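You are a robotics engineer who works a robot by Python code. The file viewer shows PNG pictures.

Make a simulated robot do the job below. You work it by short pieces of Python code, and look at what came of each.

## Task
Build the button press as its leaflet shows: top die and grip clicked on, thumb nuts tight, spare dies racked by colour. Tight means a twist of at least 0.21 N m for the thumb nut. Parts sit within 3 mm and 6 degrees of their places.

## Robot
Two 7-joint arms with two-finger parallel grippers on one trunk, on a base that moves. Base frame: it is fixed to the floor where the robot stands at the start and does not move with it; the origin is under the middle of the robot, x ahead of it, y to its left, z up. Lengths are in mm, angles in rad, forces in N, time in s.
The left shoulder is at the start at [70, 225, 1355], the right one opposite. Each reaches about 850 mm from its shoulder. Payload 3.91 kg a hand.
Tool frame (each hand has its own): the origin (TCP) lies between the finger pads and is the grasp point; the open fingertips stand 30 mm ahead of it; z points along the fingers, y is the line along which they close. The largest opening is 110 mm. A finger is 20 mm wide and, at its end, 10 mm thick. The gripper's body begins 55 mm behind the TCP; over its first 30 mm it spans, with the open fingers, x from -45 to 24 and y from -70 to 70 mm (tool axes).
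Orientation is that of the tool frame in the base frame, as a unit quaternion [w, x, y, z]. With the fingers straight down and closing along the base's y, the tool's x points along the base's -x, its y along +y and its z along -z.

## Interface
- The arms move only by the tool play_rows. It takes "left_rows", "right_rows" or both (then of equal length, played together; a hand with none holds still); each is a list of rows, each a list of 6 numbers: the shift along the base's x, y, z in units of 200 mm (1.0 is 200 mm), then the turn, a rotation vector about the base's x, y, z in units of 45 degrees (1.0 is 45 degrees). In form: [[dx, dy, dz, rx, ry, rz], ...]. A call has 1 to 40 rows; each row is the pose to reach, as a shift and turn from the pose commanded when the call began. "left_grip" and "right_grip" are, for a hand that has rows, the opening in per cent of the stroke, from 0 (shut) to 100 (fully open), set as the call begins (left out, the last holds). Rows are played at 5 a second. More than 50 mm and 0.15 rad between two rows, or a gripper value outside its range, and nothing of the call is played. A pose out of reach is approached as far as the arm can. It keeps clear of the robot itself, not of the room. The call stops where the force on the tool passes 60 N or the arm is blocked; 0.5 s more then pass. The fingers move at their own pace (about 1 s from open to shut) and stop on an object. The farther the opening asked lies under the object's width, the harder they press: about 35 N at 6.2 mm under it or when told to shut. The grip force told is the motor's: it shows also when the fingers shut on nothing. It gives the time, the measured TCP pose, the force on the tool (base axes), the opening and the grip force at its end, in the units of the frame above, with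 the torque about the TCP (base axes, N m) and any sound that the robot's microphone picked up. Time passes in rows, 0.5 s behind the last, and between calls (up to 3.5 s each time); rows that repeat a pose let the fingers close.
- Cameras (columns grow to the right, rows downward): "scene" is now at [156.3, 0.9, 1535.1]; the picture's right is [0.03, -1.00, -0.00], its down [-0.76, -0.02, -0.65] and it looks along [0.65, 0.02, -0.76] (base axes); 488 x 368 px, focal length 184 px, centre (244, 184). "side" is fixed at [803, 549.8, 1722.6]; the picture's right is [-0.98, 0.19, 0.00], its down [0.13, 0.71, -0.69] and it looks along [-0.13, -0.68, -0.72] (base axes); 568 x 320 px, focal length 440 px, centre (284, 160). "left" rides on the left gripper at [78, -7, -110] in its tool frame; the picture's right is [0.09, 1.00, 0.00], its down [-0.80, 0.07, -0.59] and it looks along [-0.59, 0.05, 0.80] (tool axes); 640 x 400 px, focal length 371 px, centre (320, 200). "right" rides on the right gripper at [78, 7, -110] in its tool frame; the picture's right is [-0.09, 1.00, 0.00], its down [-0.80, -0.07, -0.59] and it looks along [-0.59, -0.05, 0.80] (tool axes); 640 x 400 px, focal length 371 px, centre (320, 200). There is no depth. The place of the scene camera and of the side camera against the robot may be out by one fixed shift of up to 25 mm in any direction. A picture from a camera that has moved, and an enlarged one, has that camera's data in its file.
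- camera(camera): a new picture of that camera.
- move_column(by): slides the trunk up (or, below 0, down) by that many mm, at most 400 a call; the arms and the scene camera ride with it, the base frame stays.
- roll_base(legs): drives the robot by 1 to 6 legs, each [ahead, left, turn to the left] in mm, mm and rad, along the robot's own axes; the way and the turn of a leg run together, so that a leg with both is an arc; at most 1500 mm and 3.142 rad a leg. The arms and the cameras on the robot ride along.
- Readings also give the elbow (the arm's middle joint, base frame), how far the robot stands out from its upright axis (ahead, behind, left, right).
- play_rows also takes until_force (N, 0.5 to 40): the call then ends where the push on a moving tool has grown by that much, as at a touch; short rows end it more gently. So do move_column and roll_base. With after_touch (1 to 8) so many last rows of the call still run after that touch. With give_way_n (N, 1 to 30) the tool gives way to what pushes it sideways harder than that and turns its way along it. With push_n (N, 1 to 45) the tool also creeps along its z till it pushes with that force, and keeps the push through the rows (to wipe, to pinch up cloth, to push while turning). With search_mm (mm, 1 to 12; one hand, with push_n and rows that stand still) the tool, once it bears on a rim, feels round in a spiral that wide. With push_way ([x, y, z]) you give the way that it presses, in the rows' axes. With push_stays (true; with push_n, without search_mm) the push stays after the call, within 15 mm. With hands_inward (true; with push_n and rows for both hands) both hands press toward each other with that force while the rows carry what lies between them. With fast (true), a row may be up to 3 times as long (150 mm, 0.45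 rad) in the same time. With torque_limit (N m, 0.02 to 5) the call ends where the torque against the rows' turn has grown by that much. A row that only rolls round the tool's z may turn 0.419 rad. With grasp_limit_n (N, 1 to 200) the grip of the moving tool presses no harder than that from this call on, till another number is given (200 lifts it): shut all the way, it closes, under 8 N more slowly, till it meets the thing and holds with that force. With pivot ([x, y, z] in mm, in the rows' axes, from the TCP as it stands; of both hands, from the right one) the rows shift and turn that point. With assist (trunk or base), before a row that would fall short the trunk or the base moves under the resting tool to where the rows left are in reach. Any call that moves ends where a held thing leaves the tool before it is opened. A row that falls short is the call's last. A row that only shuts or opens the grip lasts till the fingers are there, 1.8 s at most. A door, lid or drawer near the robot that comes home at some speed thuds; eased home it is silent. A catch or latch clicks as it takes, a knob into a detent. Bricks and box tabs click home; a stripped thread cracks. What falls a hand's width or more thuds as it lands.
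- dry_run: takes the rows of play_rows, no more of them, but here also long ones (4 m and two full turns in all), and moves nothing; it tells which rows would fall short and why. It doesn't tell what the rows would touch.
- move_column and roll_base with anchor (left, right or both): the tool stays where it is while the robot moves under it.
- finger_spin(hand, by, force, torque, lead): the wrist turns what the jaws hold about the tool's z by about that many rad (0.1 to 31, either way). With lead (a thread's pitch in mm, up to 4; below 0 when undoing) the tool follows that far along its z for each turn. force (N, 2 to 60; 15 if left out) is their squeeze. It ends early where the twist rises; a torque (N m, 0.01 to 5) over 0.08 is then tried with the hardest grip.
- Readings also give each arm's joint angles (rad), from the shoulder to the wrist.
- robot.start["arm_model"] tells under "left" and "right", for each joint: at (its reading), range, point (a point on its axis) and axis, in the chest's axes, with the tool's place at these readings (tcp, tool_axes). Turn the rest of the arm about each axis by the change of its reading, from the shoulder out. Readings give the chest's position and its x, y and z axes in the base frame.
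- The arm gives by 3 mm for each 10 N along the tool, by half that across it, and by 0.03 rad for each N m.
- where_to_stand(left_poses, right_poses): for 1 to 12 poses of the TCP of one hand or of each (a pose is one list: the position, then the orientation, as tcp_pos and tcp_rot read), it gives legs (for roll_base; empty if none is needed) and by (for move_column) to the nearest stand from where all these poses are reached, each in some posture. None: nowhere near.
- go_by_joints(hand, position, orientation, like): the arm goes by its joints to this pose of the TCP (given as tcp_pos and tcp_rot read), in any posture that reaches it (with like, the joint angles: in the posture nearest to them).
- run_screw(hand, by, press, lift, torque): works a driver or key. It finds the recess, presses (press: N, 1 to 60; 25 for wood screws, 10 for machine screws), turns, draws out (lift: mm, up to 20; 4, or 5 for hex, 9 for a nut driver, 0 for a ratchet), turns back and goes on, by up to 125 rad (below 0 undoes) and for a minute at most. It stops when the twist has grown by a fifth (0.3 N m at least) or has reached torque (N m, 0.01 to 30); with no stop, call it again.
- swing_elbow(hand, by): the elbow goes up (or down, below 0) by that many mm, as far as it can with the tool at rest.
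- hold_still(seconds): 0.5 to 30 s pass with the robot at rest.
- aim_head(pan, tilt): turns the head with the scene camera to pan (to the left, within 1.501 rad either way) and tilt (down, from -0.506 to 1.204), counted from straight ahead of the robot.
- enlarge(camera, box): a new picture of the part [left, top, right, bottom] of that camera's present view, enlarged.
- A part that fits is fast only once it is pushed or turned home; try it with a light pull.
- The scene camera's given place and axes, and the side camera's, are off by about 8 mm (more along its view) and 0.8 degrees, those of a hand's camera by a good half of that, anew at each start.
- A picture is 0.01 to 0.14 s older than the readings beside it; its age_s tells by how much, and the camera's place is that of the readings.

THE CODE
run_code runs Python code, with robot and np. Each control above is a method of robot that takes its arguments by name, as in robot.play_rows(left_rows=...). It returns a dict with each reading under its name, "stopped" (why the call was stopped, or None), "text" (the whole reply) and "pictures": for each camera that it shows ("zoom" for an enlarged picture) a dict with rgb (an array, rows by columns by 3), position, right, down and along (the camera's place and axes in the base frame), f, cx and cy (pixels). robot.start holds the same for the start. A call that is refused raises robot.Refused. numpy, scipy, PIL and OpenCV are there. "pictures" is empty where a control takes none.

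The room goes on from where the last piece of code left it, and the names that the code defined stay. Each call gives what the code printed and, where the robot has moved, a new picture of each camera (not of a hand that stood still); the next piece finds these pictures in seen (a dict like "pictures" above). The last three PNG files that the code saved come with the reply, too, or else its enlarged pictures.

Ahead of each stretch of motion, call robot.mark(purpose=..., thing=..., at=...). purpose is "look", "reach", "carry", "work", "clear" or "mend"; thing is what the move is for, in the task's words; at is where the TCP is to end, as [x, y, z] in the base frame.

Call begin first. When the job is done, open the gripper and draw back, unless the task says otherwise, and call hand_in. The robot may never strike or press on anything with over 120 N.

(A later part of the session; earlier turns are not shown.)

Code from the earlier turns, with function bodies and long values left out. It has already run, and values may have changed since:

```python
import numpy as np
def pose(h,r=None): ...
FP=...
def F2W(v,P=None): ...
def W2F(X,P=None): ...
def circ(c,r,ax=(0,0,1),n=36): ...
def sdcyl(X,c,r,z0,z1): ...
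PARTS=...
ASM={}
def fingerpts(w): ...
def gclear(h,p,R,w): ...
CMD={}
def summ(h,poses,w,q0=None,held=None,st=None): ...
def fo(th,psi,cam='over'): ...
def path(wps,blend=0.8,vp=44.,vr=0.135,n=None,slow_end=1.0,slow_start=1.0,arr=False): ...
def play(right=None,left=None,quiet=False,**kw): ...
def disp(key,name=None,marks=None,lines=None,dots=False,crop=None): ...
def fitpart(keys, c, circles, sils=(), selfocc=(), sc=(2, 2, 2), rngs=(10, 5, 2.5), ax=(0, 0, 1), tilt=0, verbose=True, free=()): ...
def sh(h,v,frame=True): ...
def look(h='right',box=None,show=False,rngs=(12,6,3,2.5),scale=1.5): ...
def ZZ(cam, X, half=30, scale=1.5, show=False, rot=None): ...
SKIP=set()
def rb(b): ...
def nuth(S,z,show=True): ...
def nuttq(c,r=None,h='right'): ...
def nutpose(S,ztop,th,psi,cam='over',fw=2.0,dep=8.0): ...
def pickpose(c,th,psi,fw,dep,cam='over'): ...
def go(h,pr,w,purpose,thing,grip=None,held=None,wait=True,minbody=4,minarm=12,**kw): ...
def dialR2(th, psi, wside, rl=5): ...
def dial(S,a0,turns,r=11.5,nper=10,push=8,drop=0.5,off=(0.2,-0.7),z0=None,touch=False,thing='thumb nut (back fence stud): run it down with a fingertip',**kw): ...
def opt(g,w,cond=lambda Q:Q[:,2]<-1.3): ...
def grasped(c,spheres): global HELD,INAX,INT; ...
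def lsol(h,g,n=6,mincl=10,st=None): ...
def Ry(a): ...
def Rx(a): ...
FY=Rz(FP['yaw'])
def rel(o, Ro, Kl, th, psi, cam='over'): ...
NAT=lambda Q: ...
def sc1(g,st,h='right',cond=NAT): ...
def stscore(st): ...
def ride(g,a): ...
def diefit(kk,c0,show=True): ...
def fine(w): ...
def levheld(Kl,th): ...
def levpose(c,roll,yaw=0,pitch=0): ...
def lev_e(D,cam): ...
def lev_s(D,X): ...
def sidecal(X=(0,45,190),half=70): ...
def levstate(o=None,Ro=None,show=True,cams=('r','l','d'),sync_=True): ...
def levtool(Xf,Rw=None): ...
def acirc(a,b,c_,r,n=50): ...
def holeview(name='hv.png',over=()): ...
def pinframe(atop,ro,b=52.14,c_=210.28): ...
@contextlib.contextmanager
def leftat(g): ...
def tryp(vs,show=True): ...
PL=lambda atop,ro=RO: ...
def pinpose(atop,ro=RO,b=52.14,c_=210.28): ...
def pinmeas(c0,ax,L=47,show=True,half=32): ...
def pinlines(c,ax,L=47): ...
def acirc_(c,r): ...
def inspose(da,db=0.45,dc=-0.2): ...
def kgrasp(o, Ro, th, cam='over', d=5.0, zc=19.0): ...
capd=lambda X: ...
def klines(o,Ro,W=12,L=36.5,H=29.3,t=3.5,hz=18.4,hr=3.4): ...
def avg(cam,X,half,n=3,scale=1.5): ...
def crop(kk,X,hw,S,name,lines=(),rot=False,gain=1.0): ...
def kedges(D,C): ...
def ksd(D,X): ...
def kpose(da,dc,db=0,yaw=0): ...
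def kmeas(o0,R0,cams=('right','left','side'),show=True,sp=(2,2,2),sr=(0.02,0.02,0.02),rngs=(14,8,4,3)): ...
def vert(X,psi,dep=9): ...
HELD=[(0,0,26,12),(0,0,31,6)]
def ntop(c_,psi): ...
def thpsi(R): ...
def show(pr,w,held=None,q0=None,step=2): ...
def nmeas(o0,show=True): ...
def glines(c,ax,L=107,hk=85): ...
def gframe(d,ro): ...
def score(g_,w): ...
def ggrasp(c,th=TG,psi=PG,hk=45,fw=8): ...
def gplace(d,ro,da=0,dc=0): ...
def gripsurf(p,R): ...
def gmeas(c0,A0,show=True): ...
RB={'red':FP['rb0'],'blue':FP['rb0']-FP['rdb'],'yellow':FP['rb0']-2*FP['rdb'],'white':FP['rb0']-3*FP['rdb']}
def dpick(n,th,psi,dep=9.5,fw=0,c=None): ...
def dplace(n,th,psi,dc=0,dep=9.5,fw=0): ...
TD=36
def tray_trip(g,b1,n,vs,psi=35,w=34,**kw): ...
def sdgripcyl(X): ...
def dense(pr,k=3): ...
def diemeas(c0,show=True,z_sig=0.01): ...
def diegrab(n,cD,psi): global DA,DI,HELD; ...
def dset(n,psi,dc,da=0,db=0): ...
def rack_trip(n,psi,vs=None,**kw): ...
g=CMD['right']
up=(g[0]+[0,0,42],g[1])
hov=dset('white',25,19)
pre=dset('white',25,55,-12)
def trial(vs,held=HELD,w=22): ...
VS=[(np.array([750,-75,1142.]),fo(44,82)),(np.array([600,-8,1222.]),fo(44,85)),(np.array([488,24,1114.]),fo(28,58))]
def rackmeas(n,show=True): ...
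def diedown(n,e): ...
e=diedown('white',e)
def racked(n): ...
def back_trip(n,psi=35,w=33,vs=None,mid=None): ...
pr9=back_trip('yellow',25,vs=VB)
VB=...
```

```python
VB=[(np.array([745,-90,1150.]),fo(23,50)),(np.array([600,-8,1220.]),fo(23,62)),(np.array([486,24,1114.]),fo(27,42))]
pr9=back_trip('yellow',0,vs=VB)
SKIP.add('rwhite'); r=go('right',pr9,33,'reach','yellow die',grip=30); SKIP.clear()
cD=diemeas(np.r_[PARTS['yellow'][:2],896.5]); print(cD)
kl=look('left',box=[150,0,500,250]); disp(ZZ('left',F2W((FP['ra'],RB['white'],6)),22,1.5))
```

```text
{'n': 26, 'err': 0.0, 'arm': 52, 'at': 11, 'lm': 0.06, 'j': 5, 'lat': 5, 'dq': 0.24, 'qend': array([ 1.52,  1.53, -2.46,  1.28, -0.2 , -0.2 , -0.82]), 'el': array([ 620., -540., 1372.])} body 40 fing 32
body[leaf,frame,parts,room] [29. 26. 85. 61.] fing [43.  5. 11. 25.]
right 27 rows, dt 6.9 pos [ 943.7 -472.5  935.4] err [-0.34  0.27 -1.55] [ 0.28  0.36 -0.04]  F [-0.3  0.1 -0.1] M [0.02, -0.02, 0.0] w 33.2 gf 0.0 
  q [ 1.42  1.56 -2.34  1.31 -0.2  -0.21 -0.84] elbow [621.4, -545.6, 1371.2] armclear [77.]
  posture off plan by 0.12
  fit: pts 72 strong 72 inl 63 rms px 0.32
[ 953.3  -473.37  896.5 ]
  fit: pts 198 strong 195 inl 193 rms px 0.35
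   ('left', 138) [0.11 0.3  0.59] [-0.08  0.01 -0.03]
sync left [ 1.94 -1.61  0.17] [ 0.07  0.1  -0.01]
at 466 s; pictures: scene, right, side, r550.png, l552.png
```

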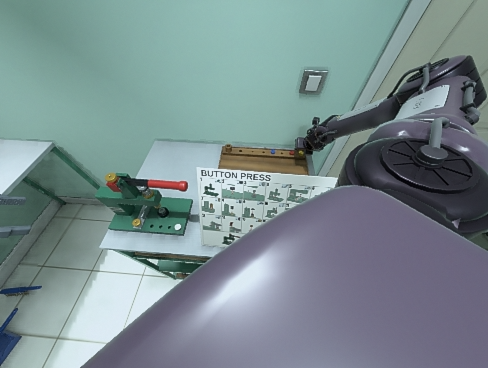

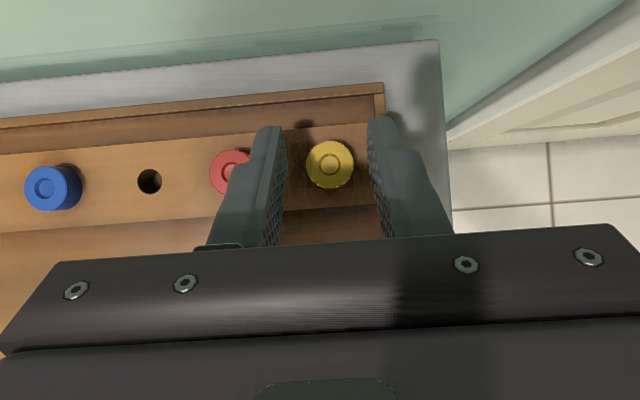

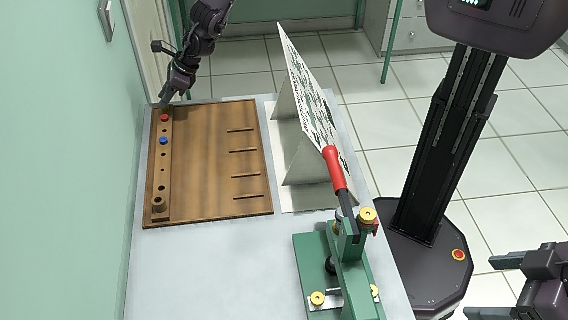

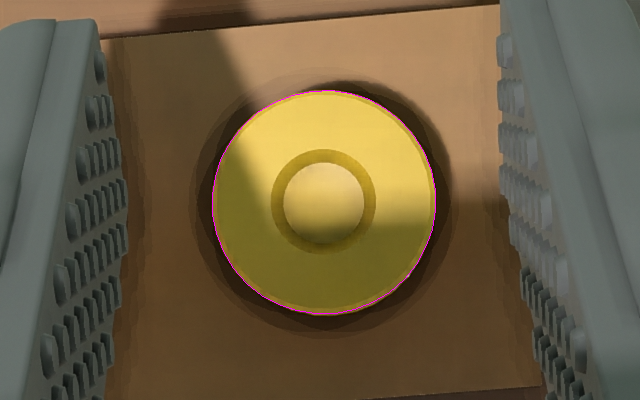

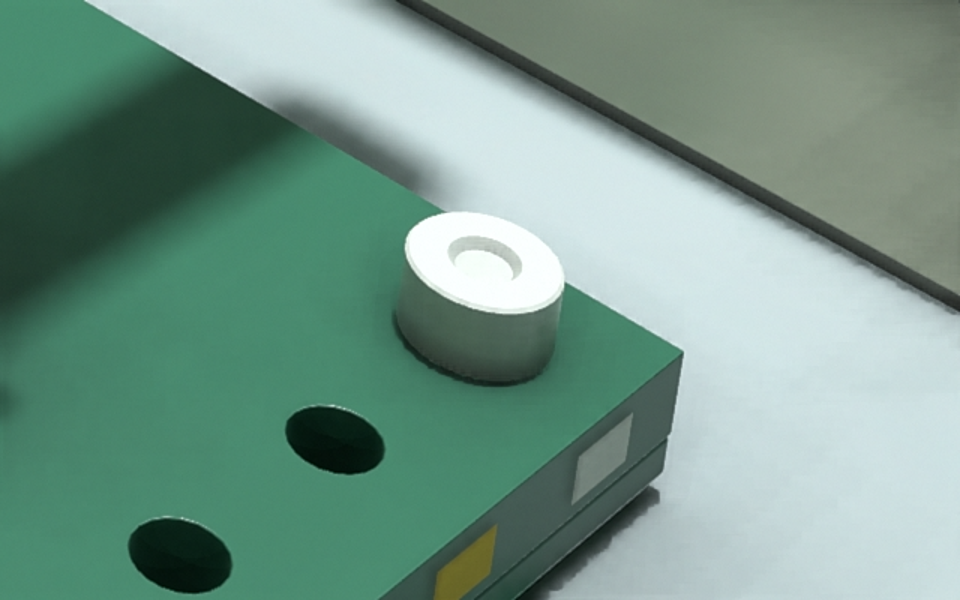

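```python
diegrab('yellow',cD,0)
def carry_try(n,psi,opts,P=((745,-90,1150),(600,-8,1222),(486,40,1114))):
    global g,up,hov,pre
    g=CMD['right']; up=(g[0]+[0,0,42],g[1]); hov=dset(n,psi,18); pre=dset(n,psi,55,-12); out=[]
    for os_ in opts:
        vs=[(np.array(p_,float),fo(*o_)) for p_,o_ in zip(P,os_)]; pr,info=trial(vs); print(os_,info); out.append(pr)
    return out
OPTS=[((44,82),(44,85),(28,58)),((38,55),(38,60),(34,45)),((36,35),(36,40),(36,42)),((42,70),(44,80),(32,60))]
prs=carry_try('yellow',42,OPTS); print(score(dset('yellow',42,1),33))
```

```text
right 3 rows, dt 1.1 pos [ 943.8 -474.3  915.6] err [ 0.13 -1.02 -2.72] [0.25 0.15 0.02]  F [ 0.2 -0.1 -0.6] M [-0.01, 0.02, -0.02] w 33.2 gf 0.1 
  q [ 1.35  1.49 -2.37  1.25 -0.13 -0.21 -0.77] elbow [630.2, -533.8, 1364.3] armclear [70.]
  fit: pts 72 strong 72 inl 59 rms px 0.33
K - die: ahead, side, up [ -0.6  -0.2 -11. ]
right 1 rows, dt 0.7 pos [ 943.8 -474.1  916.1] err [ 0.12 -0.72 -1.95] [ 0.14  0.02 -0.13]  F [ 0.2 -0.4  1.7] M [0.0, -0.01, -0.03] w 20.4 gf 35.8 
  q [ 1.35  1.49 -2.37  1.25 -0.13 -0.21 -0.77] elbow [630.2, -533.8, 1364.3] armclear [70.]
  >> None ['left_mean force: [-0.06, -0.02, -0.17]', 'right_mean force: [0.36, -0.13, 0.43]']
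  fit: pts 72 strong 70 inl 46 rms px 0.39
in hand [-3.28  0.72 21.87] [ 0.59 -0.   -0.81]
((44, 82), (44, 85), (28, 58)) (27, 51, 0.18, 5, 39, 36, 29, array([ 1.35,  0.3 , -2.1 ,  1.64, -0.89, -0.87, -0.16]))
((38, 55), (38, 60), (34, 45)) (27, 39, 0.03, 5, 41, 37, 29, array([ 1.4 ,  0.26, -2.17,  1.64, -0.88, -0.83, -0.09]))
((36, 35), (36, 40), (36, 42)) (27, 37, 0.0, 5, 42, 36, 29, array([ 1.46,  0.2 , -2.25,  1.64, -0.87, -0.78, -0.01]))
((42, 70), (44, 80), (32, 60)) (27, 38, 0.19, 4, 39, 36, 29, array([ 1.35,  0.3 , -2.1 ,  1.64, -0.89, -0.87, -0.17]))
b21 f3 c60 l0.39 [ 1.4  0.3 -2.2  1.6 -0.8 -0.8 -0.1]
at 468 s; pictures: scene, right, side, r554.png
```

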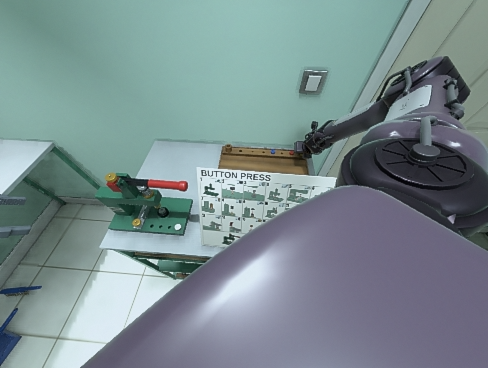

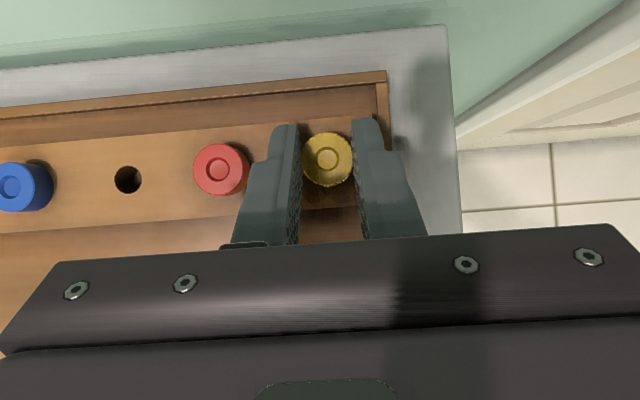

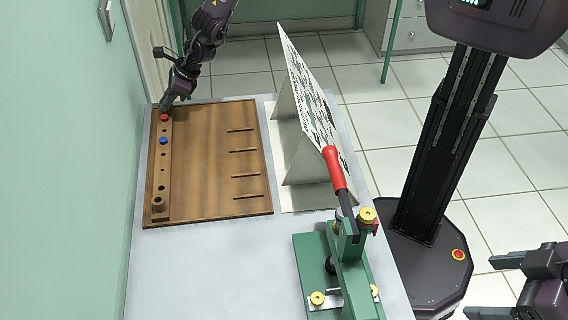

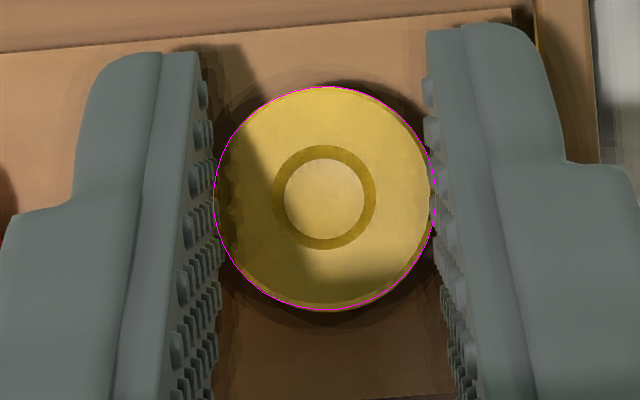

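```python
DI[1]=0.0
prs=carry_try('yellow',42,OPTS[:1]); print([(p_+R_@(DI-22*DA)-np.r_[cD[:2],883.8]).round(1) for p_,R_ in prs[0][:4]])
r=go('right',prs[0],22,'carry','yellow die',held=HELD)
e=rackmeas('yellow')
```

```text
((44, 82), (44, 85), (28, 58)) (27, 51, 0.18, 5, 39, 36, 29, array([ 1.35,  0.3 , -2.1 ,  1.64, -0.89, -0.87, -0.16]))
[array([ 0.6, -0.4,  2.4]), array([ 0.4,  0.1, 22.1]), array([-8.8, 19.2, 42.1]), array([-25.1,  52.6,  59.2])]
body[leaf,frame,parts,room] [43. 21. 78. 61.] fing [44. 13. 14. 29.] held [48.  5. -1. 14.]
right 27 rows, dt 6.6 pos [537.   58.5 934.4] err [-1.   -0.83  1.12] [ 0.02 -0.08  0.21]  F [ 0.4  1.  -0.3] M [-0.03, -0.01, -0.01] w 20.4 gf 34.6 
  q [ 1.34  0.31 -2.08  1.66 -0.91 -0.9  -0.16] elbow [622.7, -198.5, 1313.9] armclear [52.]
  posture off plan by 0.03
  fit: pts 86 strong 82 inl 70 rms px 0.35
   ('right', 141) [ 0.71 -0.01  0.36] [-0.    0.03  0.01]
sync right [-0.51 -1.25  0.38] [-0.02 -0.05  0.09]
  fit: pts 193 strong 190 inl 186 rms px 0.38
   ('left', 141) [-0.33 -0.24  0.54] [-0.05 -0.02 -0.04]
sync left [-1.28  1.36 -0.09] [-0.04 -0.06 -0.06]
  fit: pts 77 strong 77 inl 51 rms px 0.49
die top - hole [-0.51 -1.56 28.91] in tool [-4.48  0.2  23.33] axis [-0.07  0.01]
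at 475 s; pictures: scene, right, side, r555.png, r557.png, l558.png
```

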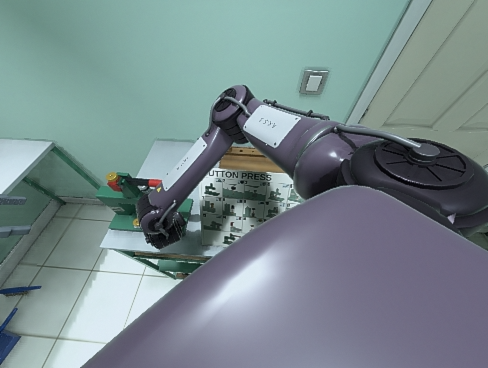

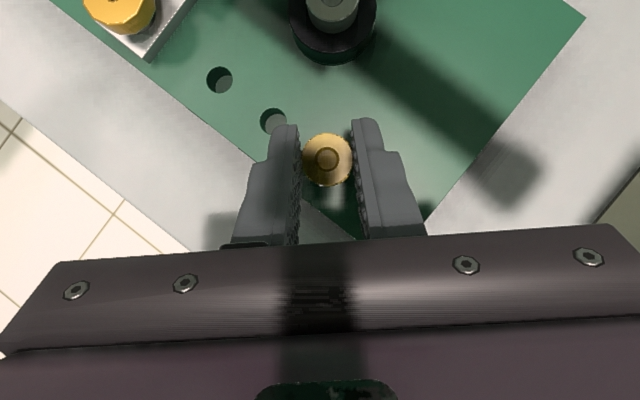

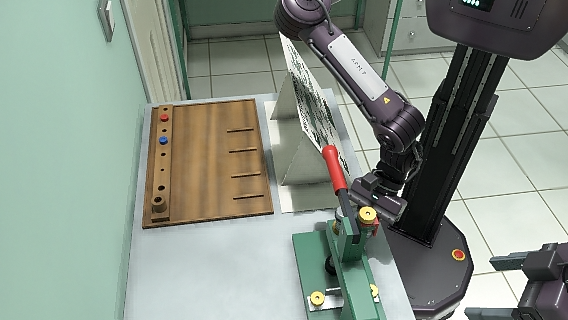

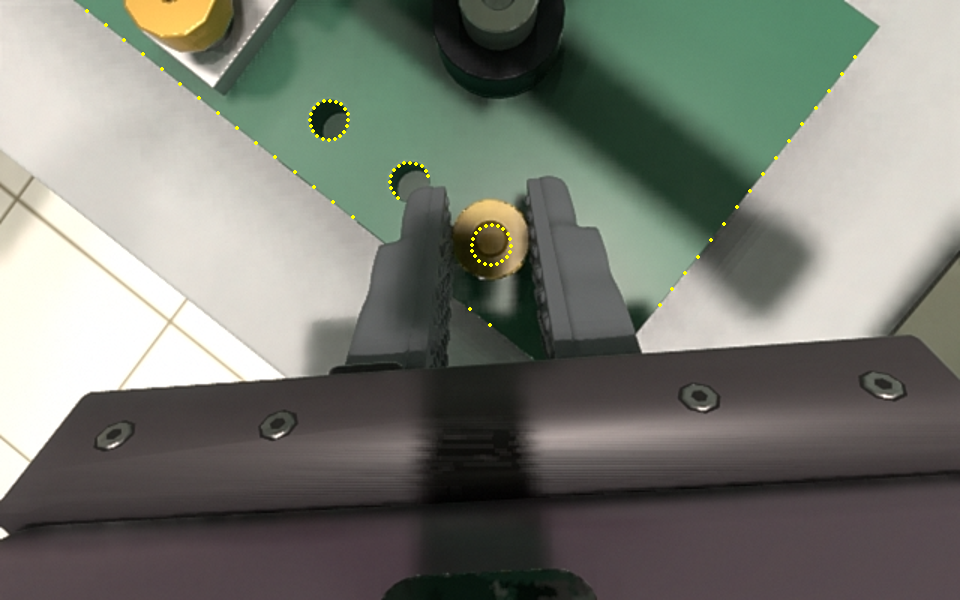

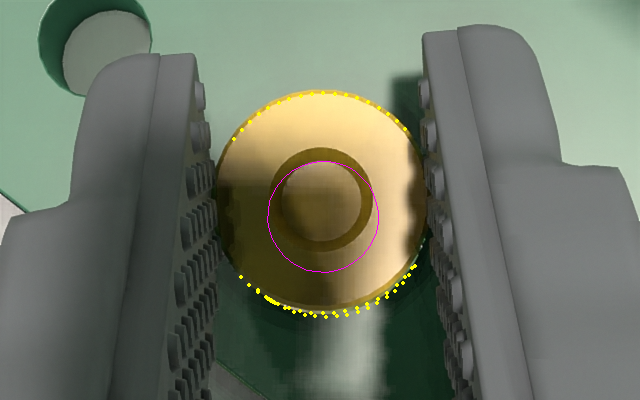

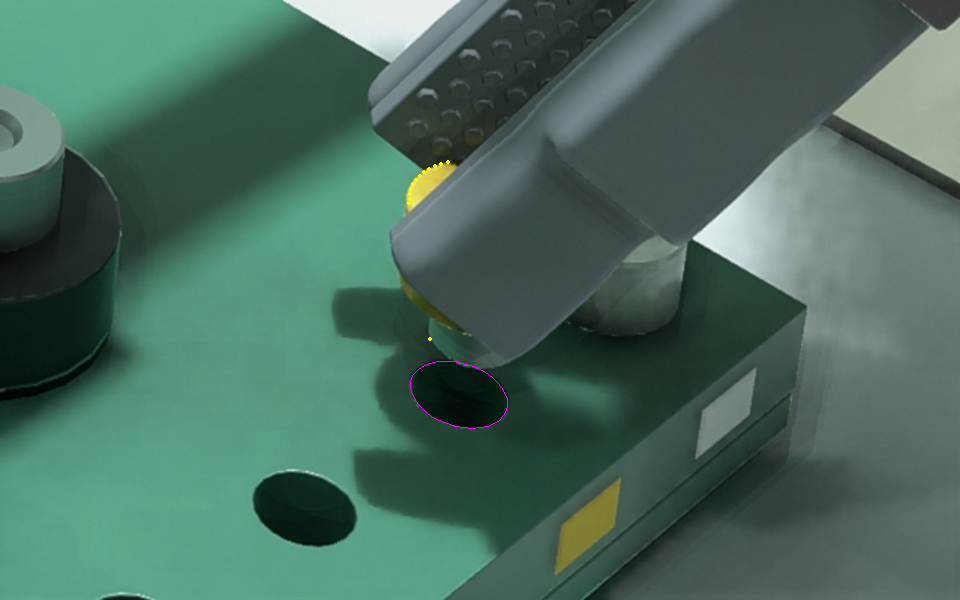

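```python
def diedown(n,e):
    pm=pose('right')[0].copy(); dz=e[2]-13.0+1.4
    zs=[1.5,4,7,10.5,dz-3.5,dz-1.4,dz]; ps=[sh('right',(-e[0],-e[1],-z)) for z in zs]
    robot.mark(purpose='carry',thing=n+' die',at=ps[-1][0].tolist())
    r=play(right=ps,until_force=5); print('went',(pose('right')[0]-pm)@FY); g=CMD['right']
    e=rackmeas(n,show=False); return e
DI=np.array([-4.4,0.2,23.3]); e=diedown('yellow',e+[0.1,0.1,0]); disp(ZZ('left',F2W((FP['ra'],RB['yellow'],6)),22,1.5))
```

```text
right 7 rows, dt 1.5 pos [538.6  61.3 925.4] err [0.76 1.85 8.94] [-0.07 -0.05  0.05] reset F [ 0.5  0.2 -1.1] M [-0.01, -0.02, 0.0] w 20.4 gf 35.0 
  q [ 1.33  0.3  -2.1   1.63 -0.88 -0.89 -0.18] elbow [622.2, -194.8, 1308.1] armclear [52.]
  >> stopped in row 5 (right hand): the force on the tool changed by as much as was asked; the commanded pose now lies on the row's line, as far along as the tool got ["stopped in row 5 (right hand): the force on the tool changed by as much as was asked; the commanded pose now lies on the row's line, as far along as the tool got"]
went [ 1.52  2.84 -9.  ]
  fit: pts 85 strong 81 inl 71 rms px 0.38
   ('right', 142) [ 0.42 -0.03  0.82] [-0.01  0.02  0.  ]
sync right [-0.07 -1.25 -0.38] [-0.03  0.07 -0.01]
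  fit: pts 179 strong 177 inl 167 rms px 0.33
   ('left', 142) [-0.22 -0.32  0.59] [-0.05 -0.02 -0.05]
sync left [ 0.1  0.  -0.2] [-0.01  0.01  0.  ]
  fit: pts 72 strong 69 inl 49 rms px 0.48
die top - hole [ 0.59  0.5  20.04] in tool [-4.53  0.21 23.43] axis [-0.05  0.12]
at 476 s; pictures: scene, right, side, l563.png
```

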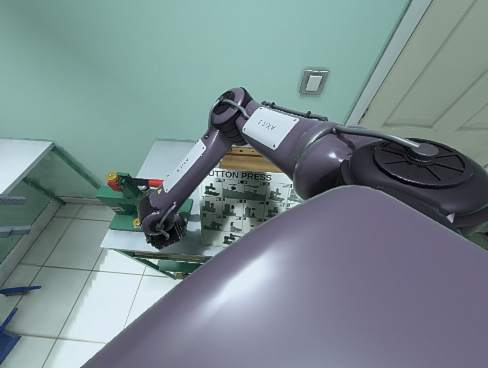

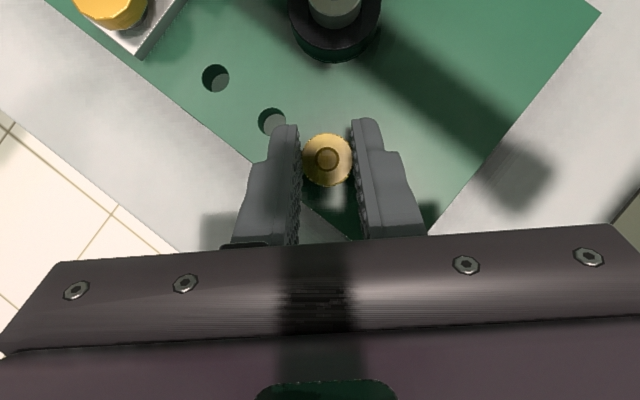

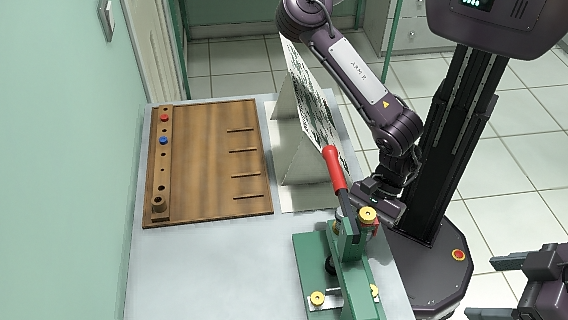

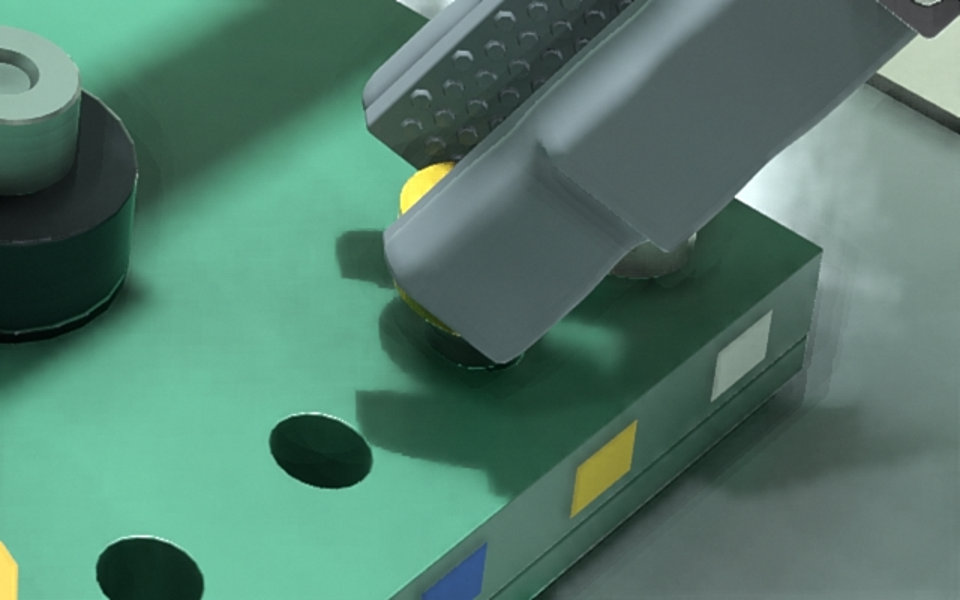

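```python
pm=pose('right')[0].copy(); dz=e[2]-13+1.3
ps=[sh('right',(-0.45,-0.4,-z)) for z in (1.5,4,dz-1.6,dz)]
r=play(right=ps,until_force=5); print('went',(pose('right')[0]-pm)@FY)
e=rackmeas('yellow',show=False)
```

```text
right 4 rows, dt 1.1 pos [538.2  62.2 917.8] err [0.13 2.53 1.12] [ 0.14 -0.03  0.04]  F [-1.4 -0.6  1.8] M [-0.01, 0.04, -0.01] w 20.4 gf 35.0 
  q [ 1.32  0.29 -2.11  1.61 -0.84 -0.89 -0.2 ] elbow [619.4, -196.5, 1306.2] armclear [52.]
went [-0.42  0.89 -7.6 ]
  fit: pts 89 strong 86 inl 74 rms px 0.42
   ('right', 143) [ 0.79  0.1  -0.17] [-0.    0.03  0.03]
sync right [0.46 0.07 0.8 ] [ 0.07 -0.    0.  ]
  fit: pts 173 strong 171 inl 164 rms px 0.33
   ('left', 143) [-0.36 -0.25  0.62] [-0.05 -0.02 -0.03]
sync left [-0.31 -0.22  0.37] [ 0.02 -0.03 -0.  ]
  fit: pts 72 strong 72 inl 46 rms px 0.46
die top - hole [ 0.61  0.46 12.69] in tool [-4.49  0.21 23.38] axis [-0.06  0.03]
at 477 s; pictures: scene, right, side, 1186_zoom.png, 1188_zoom.png, 1190_zoom.png
```

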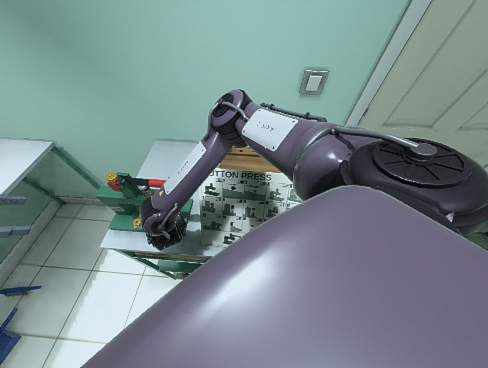

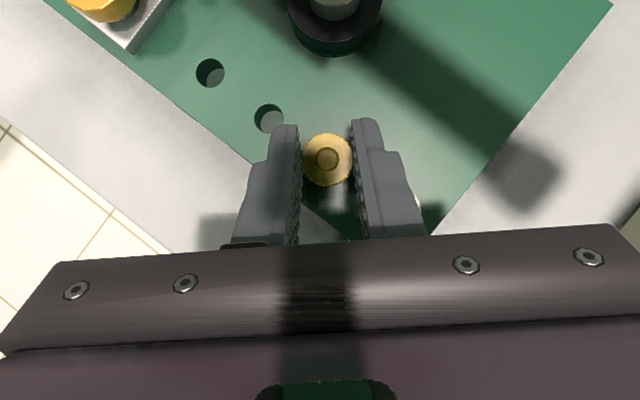

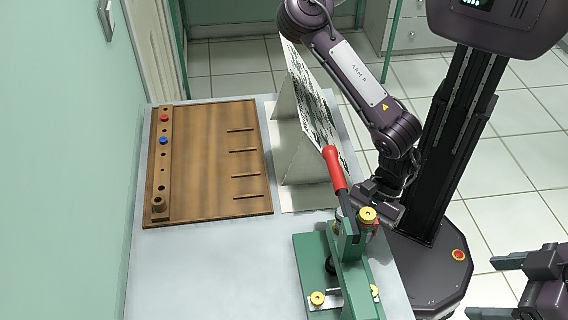

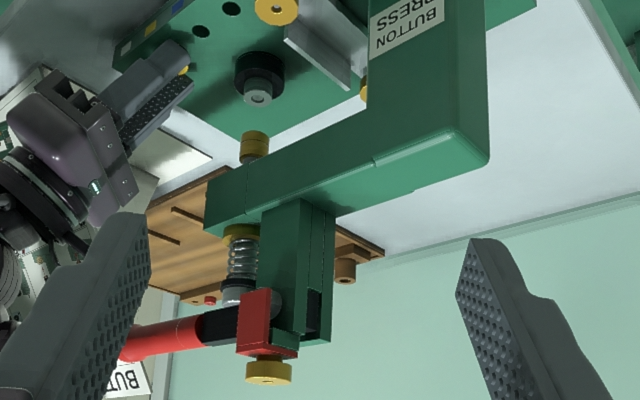

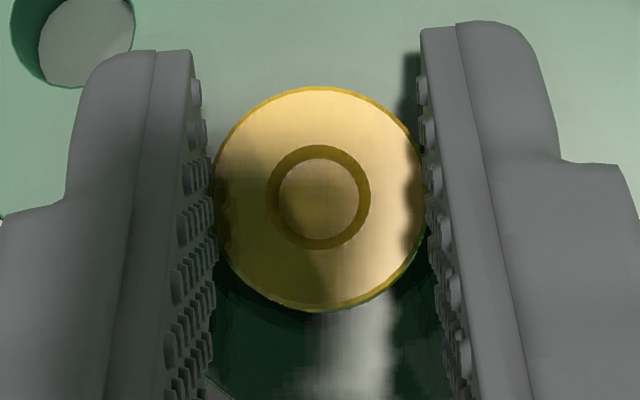

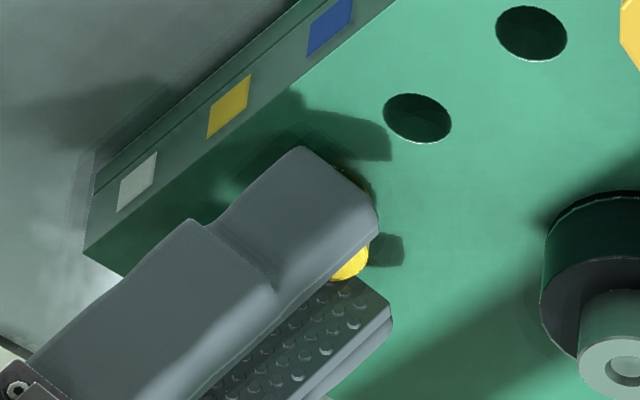

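```python
def neigh(n,w):
    p,R=CMD['right']; return sdcyl(W2F(fingerpts(w)@R.T+p),(FP['ra'],RB[n]),11,0,13).min().round(1)
print([neigh('white',w) for w in (21,28,33)]); racked('yellow')
for psi in (0,20):
  for os_ in (((23,50),(23,62),(27,48)),((30,55),(30,65),(30,55)),((36,40),(36,50),(34,45))):
    VB=[(np.array(p_,float),fo(*o_)) for p_,o_ in zip(((750,-85,1150),(600,-4,1220),(484,45,1114)),os_)]
    print(psi,os_,end=' '); back_trip('blue',psi,vs=VB)
```

```text
[np.float64(5.1), np.float64(4.6), np.float64(4.5)]
0 ((23, 50), (23, 62), (27, 48)) {'n': 24, 'err': 0.0, 'arm': 46, 'at': 21, 'lm': 0.0, 'j': 5, 'lat': 5, 'dq': 0.18, 'qend': array([ 1.2 ,  1.33, -1.96,  1.3 , -0.43, -0.39, -0.73]), 'el': array([ 648., -488., 1349.])} body 36 fing 34
0 ((30, 55), (30, 65), (30, 55)) {'n': 24, 'err': 0.0, 'arm': 47, 'at': 21, 'lm': 0.09, 'j': 5, 'lat': 5, 'dq': 0.17, 'qend': array([ 1.24,  1.32, -2.  ,  1.3 , -0.42, -0.39, -0.71]), 'el': array([ 650., -486., 1351.])} body 37 fing 34
0 ((36, 40), (36, 50), (34, 45)) {'n': 24, 'err': 0.0, 'arm': 44, 'at': 12, 'lm': 0.0, 'j': 5, 'lat': 5, 'dq': 0.19, 'qend': array([ 1.34,  1.31, -2.14,  1.3 , -0.41, -0.37, -0.67]), 'el': array([ 653., -481., 1357.])} body 38 fing 34
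20 ((23, 50), (23, 62), (27, 48)) {'n': 24, 'err': 0.0, 'arm': 48, 'at': 23, 'lm': 0.0, 'j': 5, 'lat': 5, 'dq': 0.19, 'qend': array([ 1.18,  1.4 , -2.01,  1.3 , -0.21, -0.17, -1.08]), 'el': array([ 639., -507., 1355.])} body 36 fing 34
20 ((30, 55), (30, 65), (30, 55)) {'n': 24, 'err': 0.0, 'arm': 46, 'at': 23, 'lm': 0.09, 'j': 5, 'lat': 5, 'dq': 0.17, 'qend': array([ 1.23,  1.4 , -2.06,  1.3 , -0.21, -0.16, -1.07]), 'el': array([ 640., -506., 1356.])} body 37 fing 34
20 ((36, 40), (36, 50), (34, 45)) {'n': 24, 'err': 0.0, 'arm': 43, 'at': 12, 'lm': 0.0, 'j': 5, 'lat': 4, 'dq': 0.19, 'qend': array([ 1.33,  1.39, -2.19,  1.3 , -0.19, -0.16, -1.04]), 'el': array([ 642., -502., 1360.])} body 38 fing 34
at 477 s; pictures: none, as the robot has not moved
```

```python
VB=[(np.array(p_,float),fo(*o_)) for p_,o_ in zip(((750,-85,1150),(600,-4,1220),(484,45,1114)),((30,55),(30,65),(30,55)))]
pr9=back_trip('blue',20,vs=VB)
SKIP.add('ryellow'); r=go('right',pr9,33,'reach','blue die',grip=30); SKIP.clear()
cD=diemeas(np.r_[PARTS['blue'][:2],896.5]); print(cD)
kl=look('left',box=[150,0,500,250]); disp(ZZ('left',F2W((FP['ra'],RB['yellow'],6)),30,1.5))
```

```text
{'n': 24, 'err': 0.0, 'arm': 46, 'at': 23, 'lm': 0.09, 'j': 5, 'lat': 5, 'dq': 0.17, 'qend': array([ 1.23,  1.4 , -2.06,  1.3 , -0.21, -0.16, -1.07]), 'el': array([ 640., -506., 1356.])} body 37 fing 34
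body[leaf,frame,parts,room] [42. 21. 76. 54.] fing [48.  4. 11. 24.]
right 25 rows, dt 5.9 pos [ 947.2 -338.2  934.6] err [-1.11  0.17 -2.35] [ 0.1  -0.23 -0.03]  F [ 0.2 -0.6 -0.1] M [-0.02, 0.0, 0.03] w 33.3 gf 0.1 
  q [ 1.29  1.41 -2.13  1.33 -0.19 -0.18 -1.06] elbow [638.7, -509.2, 1360.0] armclear [48.]
  posture off plan by 0.07
  fit: pts 72 strong 72 inl 60 rms px 0.3
[ 957.71 -337.14  896.5 ]
  fit: pts 177 strong 175 inl 173 rms px 0.33
   ('left', 144) [ 0.06 -0.14  0.76] [-0.07  0.02 -0.02]
sync left [ 1.31 -1.52  0.25] [0.07 0.07 0.04]
at 483 s; pictures: scene, right, side, r568.png, l570.png
```

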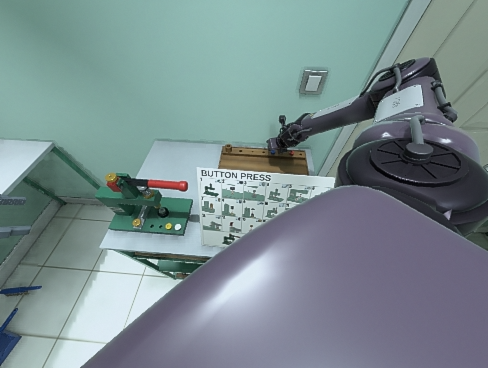

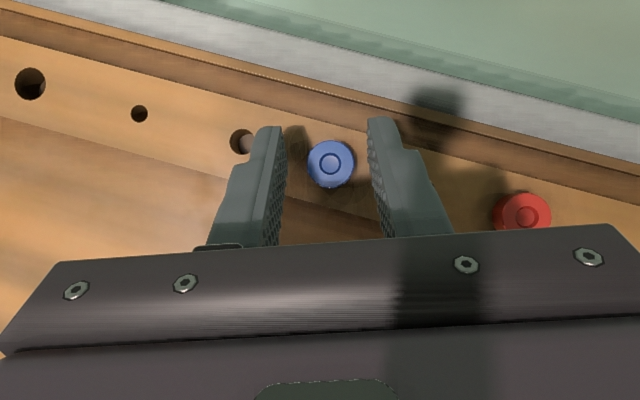

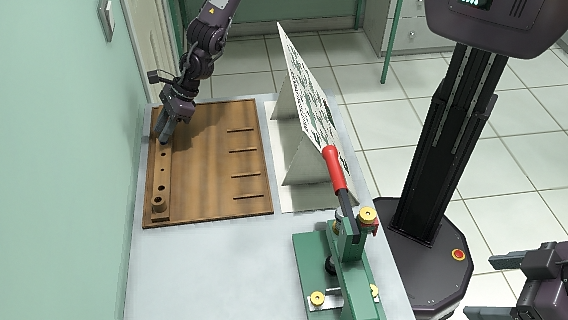

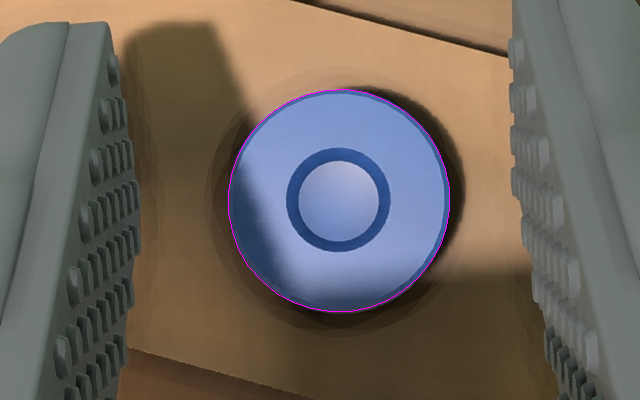

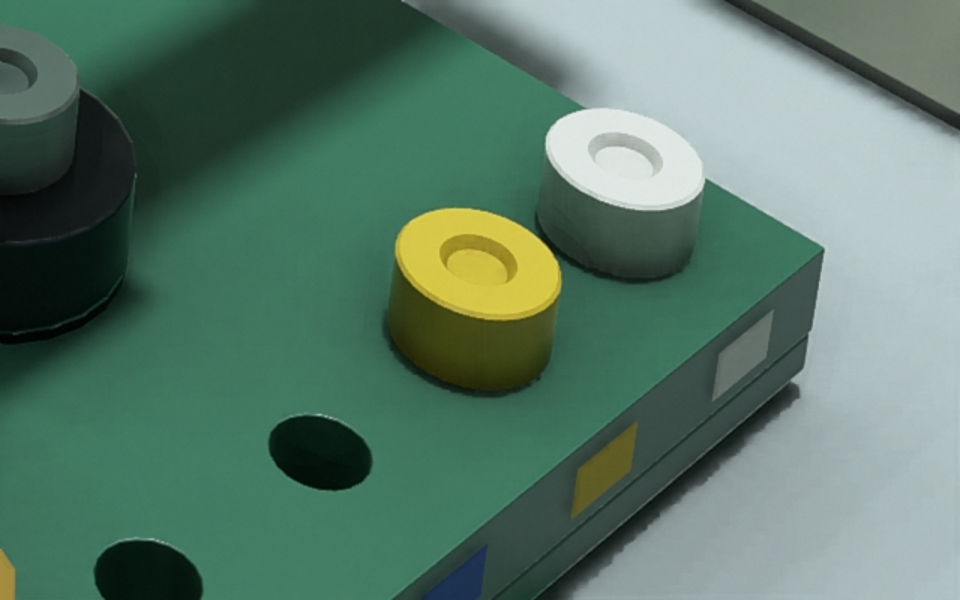

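```python
diegrab('blue',cD,20)
DI=DI+(-DA)*((np.array([-4.5,0,23.4])-DI)@(-DA)); DI[1]=0.1; print(DI)
prs=carry_try('blue',42,OPTS,P=((750,-80,1150),(602,0,1222),(484,60,1116))); print(score(dset('blue',42,1),33))
```

```text
right 3 rows, dt 1.5 pos [ 949.3 -338.5  919.1] err [0.23 1.86 0.27] [ 0.15 -0.33 -0.04]  F [0.4 0.1 0.7] M [-0.02, 0.01, 0.02] w 33.3 gf 0.1 
  q [ 1.24  1.36 -2.14  1.28 -0.14 -0.17 -1.03] elbow [645.0, -498.8, 1353.0] armclear [45.]
  fit: pts 72 strong 72 inl 54 rms px 0.65
K - die: ahead, side, up [ 0.7 -0.1 -7.5]
right 1 rows, dt 0.8 pos [ 948.8 -338.4  918.8] err [-0.29  1.78 -0.06] [-0.02 -0.04 -0.07]  F [ 0.2 -0.5 -0.3] M [0.01, 0.02, 0.01] w 20.4 gf 35.0 
  q [ 1.23  1.36 -2.14  1.28 -0.14 -0.17 -1.03] elbow [645.0, -498.8, 1353.0] armclear [45.]
  >> None ['left_mean force: [-0.37, 0.1, -0.18]', 'right_mean force: [0.17, 0.26, 0.29]']
  fit: pts 72 strong 72 inl 40 rms px 0.62
in hand [-5.59  0.47 23.5 ] [ 0.59  0.   -0.81]
[-5.17  0.1  22.92]
((44, 82), (44, 85), (28, 58)) (25, 46, 0.18, 5, 39, 27, 36, array([ 1.35,  0.23, -2.07,  1.52, -0.9 , -0.81, -0.2 ]))
((38, 55), (38, 60), (34, 45)) (25, 39, 0.02, 5, 43, 27, 33, array([ 1.38,  0.21, -2.11,  1.52, -0.89, -0.78, -0.16]))
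((36, 35), (36, 40), (36, 42)) (25, 40, 0.0, 5, 43, 26, 32, array([ 1.45,  0.15, -2.21,  1.52, -0.87, -0.71, -0.06]))
((42, 70), (44, 80), (32, 60)) (25, 39, 0.21, 5, 39, 27, 35, array([ 1.33,  0.24, -2.05,  1.52, -0.9 , -0.82, -0.22]))
b22 f5 c64 l0.42 [ 1.4  0.2 -2.1  1.5 -0.8 -0.8 -0.2]
at 485 s; pictures: scene, right, side, r572.png
```

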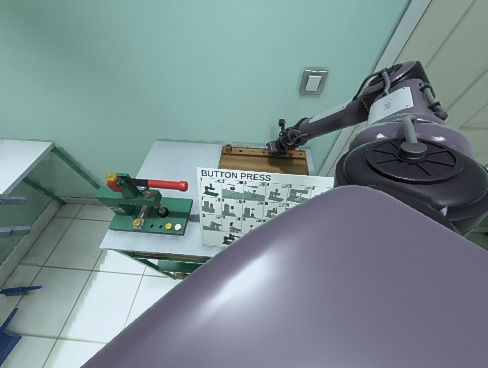

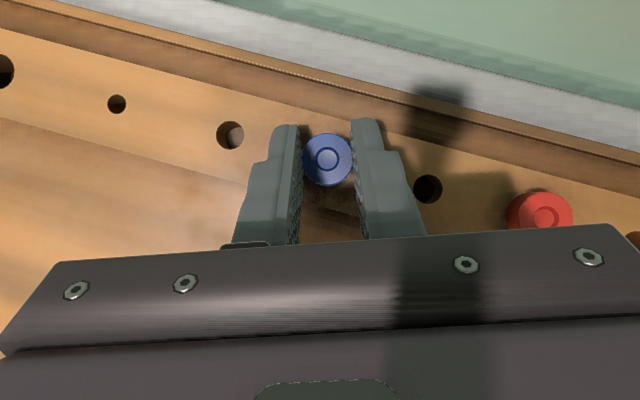

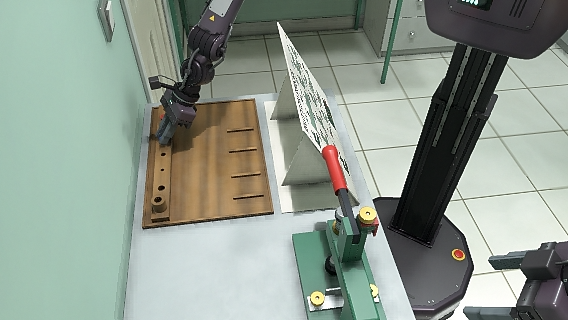

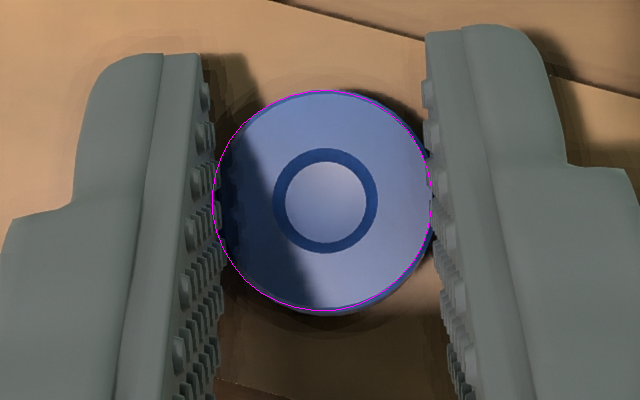

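```python
def rackmeas(n,show=True):
    kr=look('right',box=[0,0,640,260],show=False); kl=look('left',box=[150,0,500,250]); p,R=CMD['right']; c0=p+R@DI
    ks=[ZZ('right',c0,20,1),ZZ('left',c0-[0,0,16],22,1.5)]
    c=fitpart(ks,c0,[(-0.6,11.0),(-0.01,5.15),(-12.4,11.0)],sils=[(11.0,-12,-1),(5.9,-22,-14)],selfocc=[(11.0,-12.9,-0.6),(5.9,-22.5,-13)],rngs=(12,6,3,2.5),ax=R@DA,sc=(1.5,1.5,1.5))
    e=W2F(c)-[FP['ra'],RB[n],0]; print('die top - hole',e.round(2),'in tool',((c-p)@R).round(2),'axis',np.degrees((R@DA)@FY)[:2].round(2))
    if show:
        for kk in ks: disp(kk,dots=True,lines=[circ(F2W((FP['ra'],RB[n],0)),6.5)])
    return e
r=go('right',prs[0],22,'carry','blue die',held=HELD)
e=rackmeas('blue')
```

```text
body[leaf,frame,parts,room] [48. 22. 68. 53.] fing [51. 15. 15. 30.] held [52.  4. -3. 12.]
right 25 rows, dt 5.9 pos [539.8  95.8 935.4] err [0.24 1.72 0.14] [-0.02  0.01 -0.13]  F [ 0.5 -0.1 -0.4] M [-0.02, 0.01, -0.01] w 20.4 gf 34.9 
  q [ 1.37  0.22 -2.09  1.53 -0.91 -0.8  -0.16] elbow [606.6, -174.8, 1318.5] armclear [69.]
  posture off plan by 0.04
  fit: pts 78 strong 78 inl 57 rms px 0.31
   ('right', 147) [0.48 0.41 0.41] [-0.08  0.02  0.03]
sync right [-0.21  0.16  0.46] [-0.06  0.13 -0.1 ]
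  fit: pts 172 strong 167 inl 160 rms px 0.34
   ('left', 147) [-0.22  0.27  0.38] [-0.09 -0.02 -0.02]
sync left [-1.48  2.01 -0.52] [-0.1  -0.09 -0.01]
  fit: pts 123 strong 119 inl 110 rms px 0.41
die top - hole [ 0.65  1.17 29.48] in tool [-4.9   0.03 24.68] axis [0.13 0.06]
at 491 s; pictures: scene, right, side, r575.png, l576.png
```

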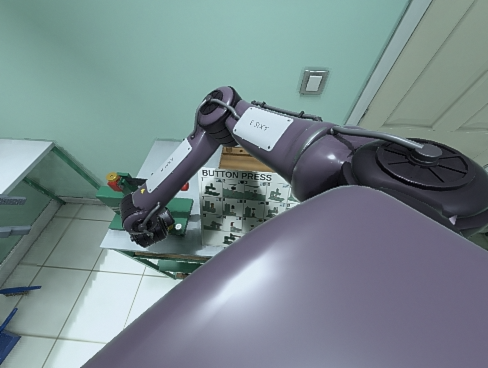

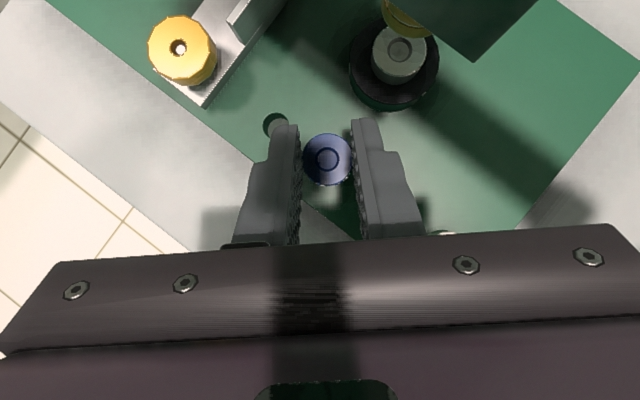

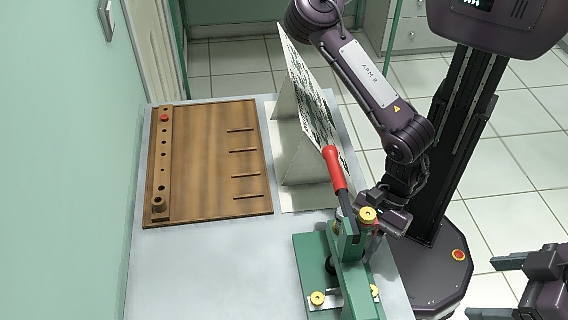

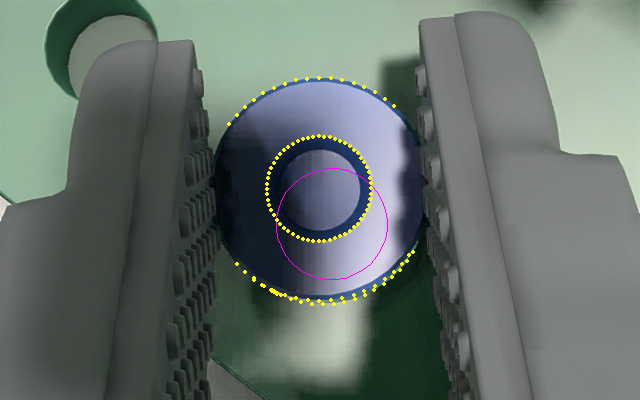

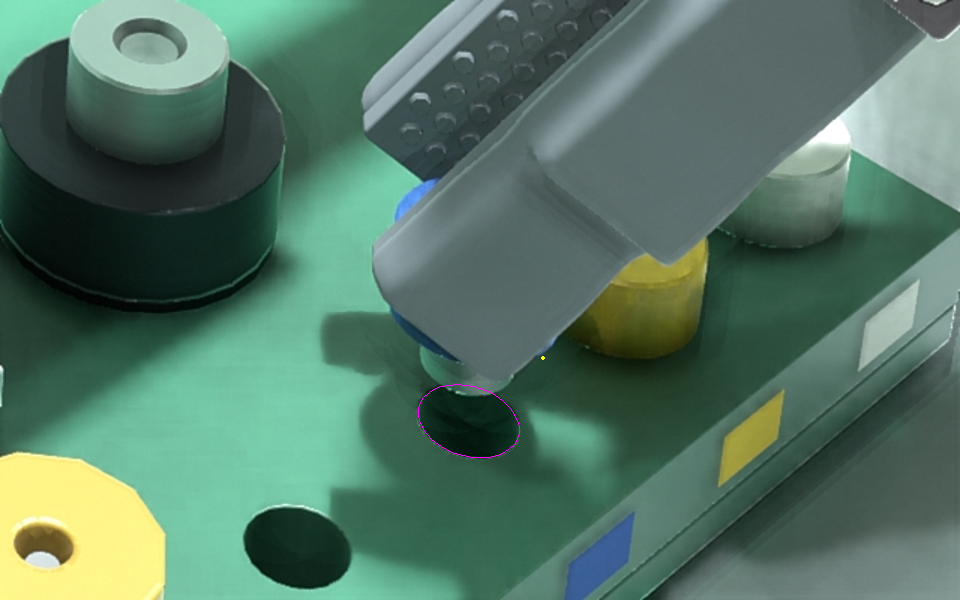

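```python
e=diedown('blue',e+[0.3,0.15,0]); print([neigh('yellow',w) for w in (21,28,33)])
```

```text
right 7 rows, dt 1.7 pos [538.8  94.6 918. ] err [0.41 1.48 0.15] [ 0.04 -0.13 -0.01]  F [0.4 0.6 0.4] M [0.02, -0.05, 0.02] w 20.4 gf 35.2 
  q [ 1.34  0.2  -2.11  1.49 -0.86 -0.81 -0.18] elbow [600.5, -171.5, 1312.5] armclear [68.]
went [ -0.97  -1.23 -17.4 ]
  fit: pts 67 strong 63 inl 51 rms px 0.38
   ('right', 148) [ 0.52  0.26 -0.34] [-0.03  0.02  0.01]
sync right [-0.15  0.11  0.56] [-0.01 -0.02 -0.01]
  fit: pts 154 strong 149 inl 144 rms px 0.34
   ('left', 148) [-0.02  0.15  0.47] [-0.08 -0.01 -0.04]
sync left [-0.01 -0.12  0.04] [0.   0.01 0.01]
  fit: pts 125 strong 125 inl 115 rms px 0.34
die top - hole [-0.39  0.1  12.2 ] in tool [-4.88  0.04 24.66] axis [0.09 0.06]
[np.float64(4.7), np.float64(4.2), np.float64(4.1)]
at 493 s; pictures: scene, right, side, 1218_zoom.png, 1220_zoom.png, 1222_zoom.png
```

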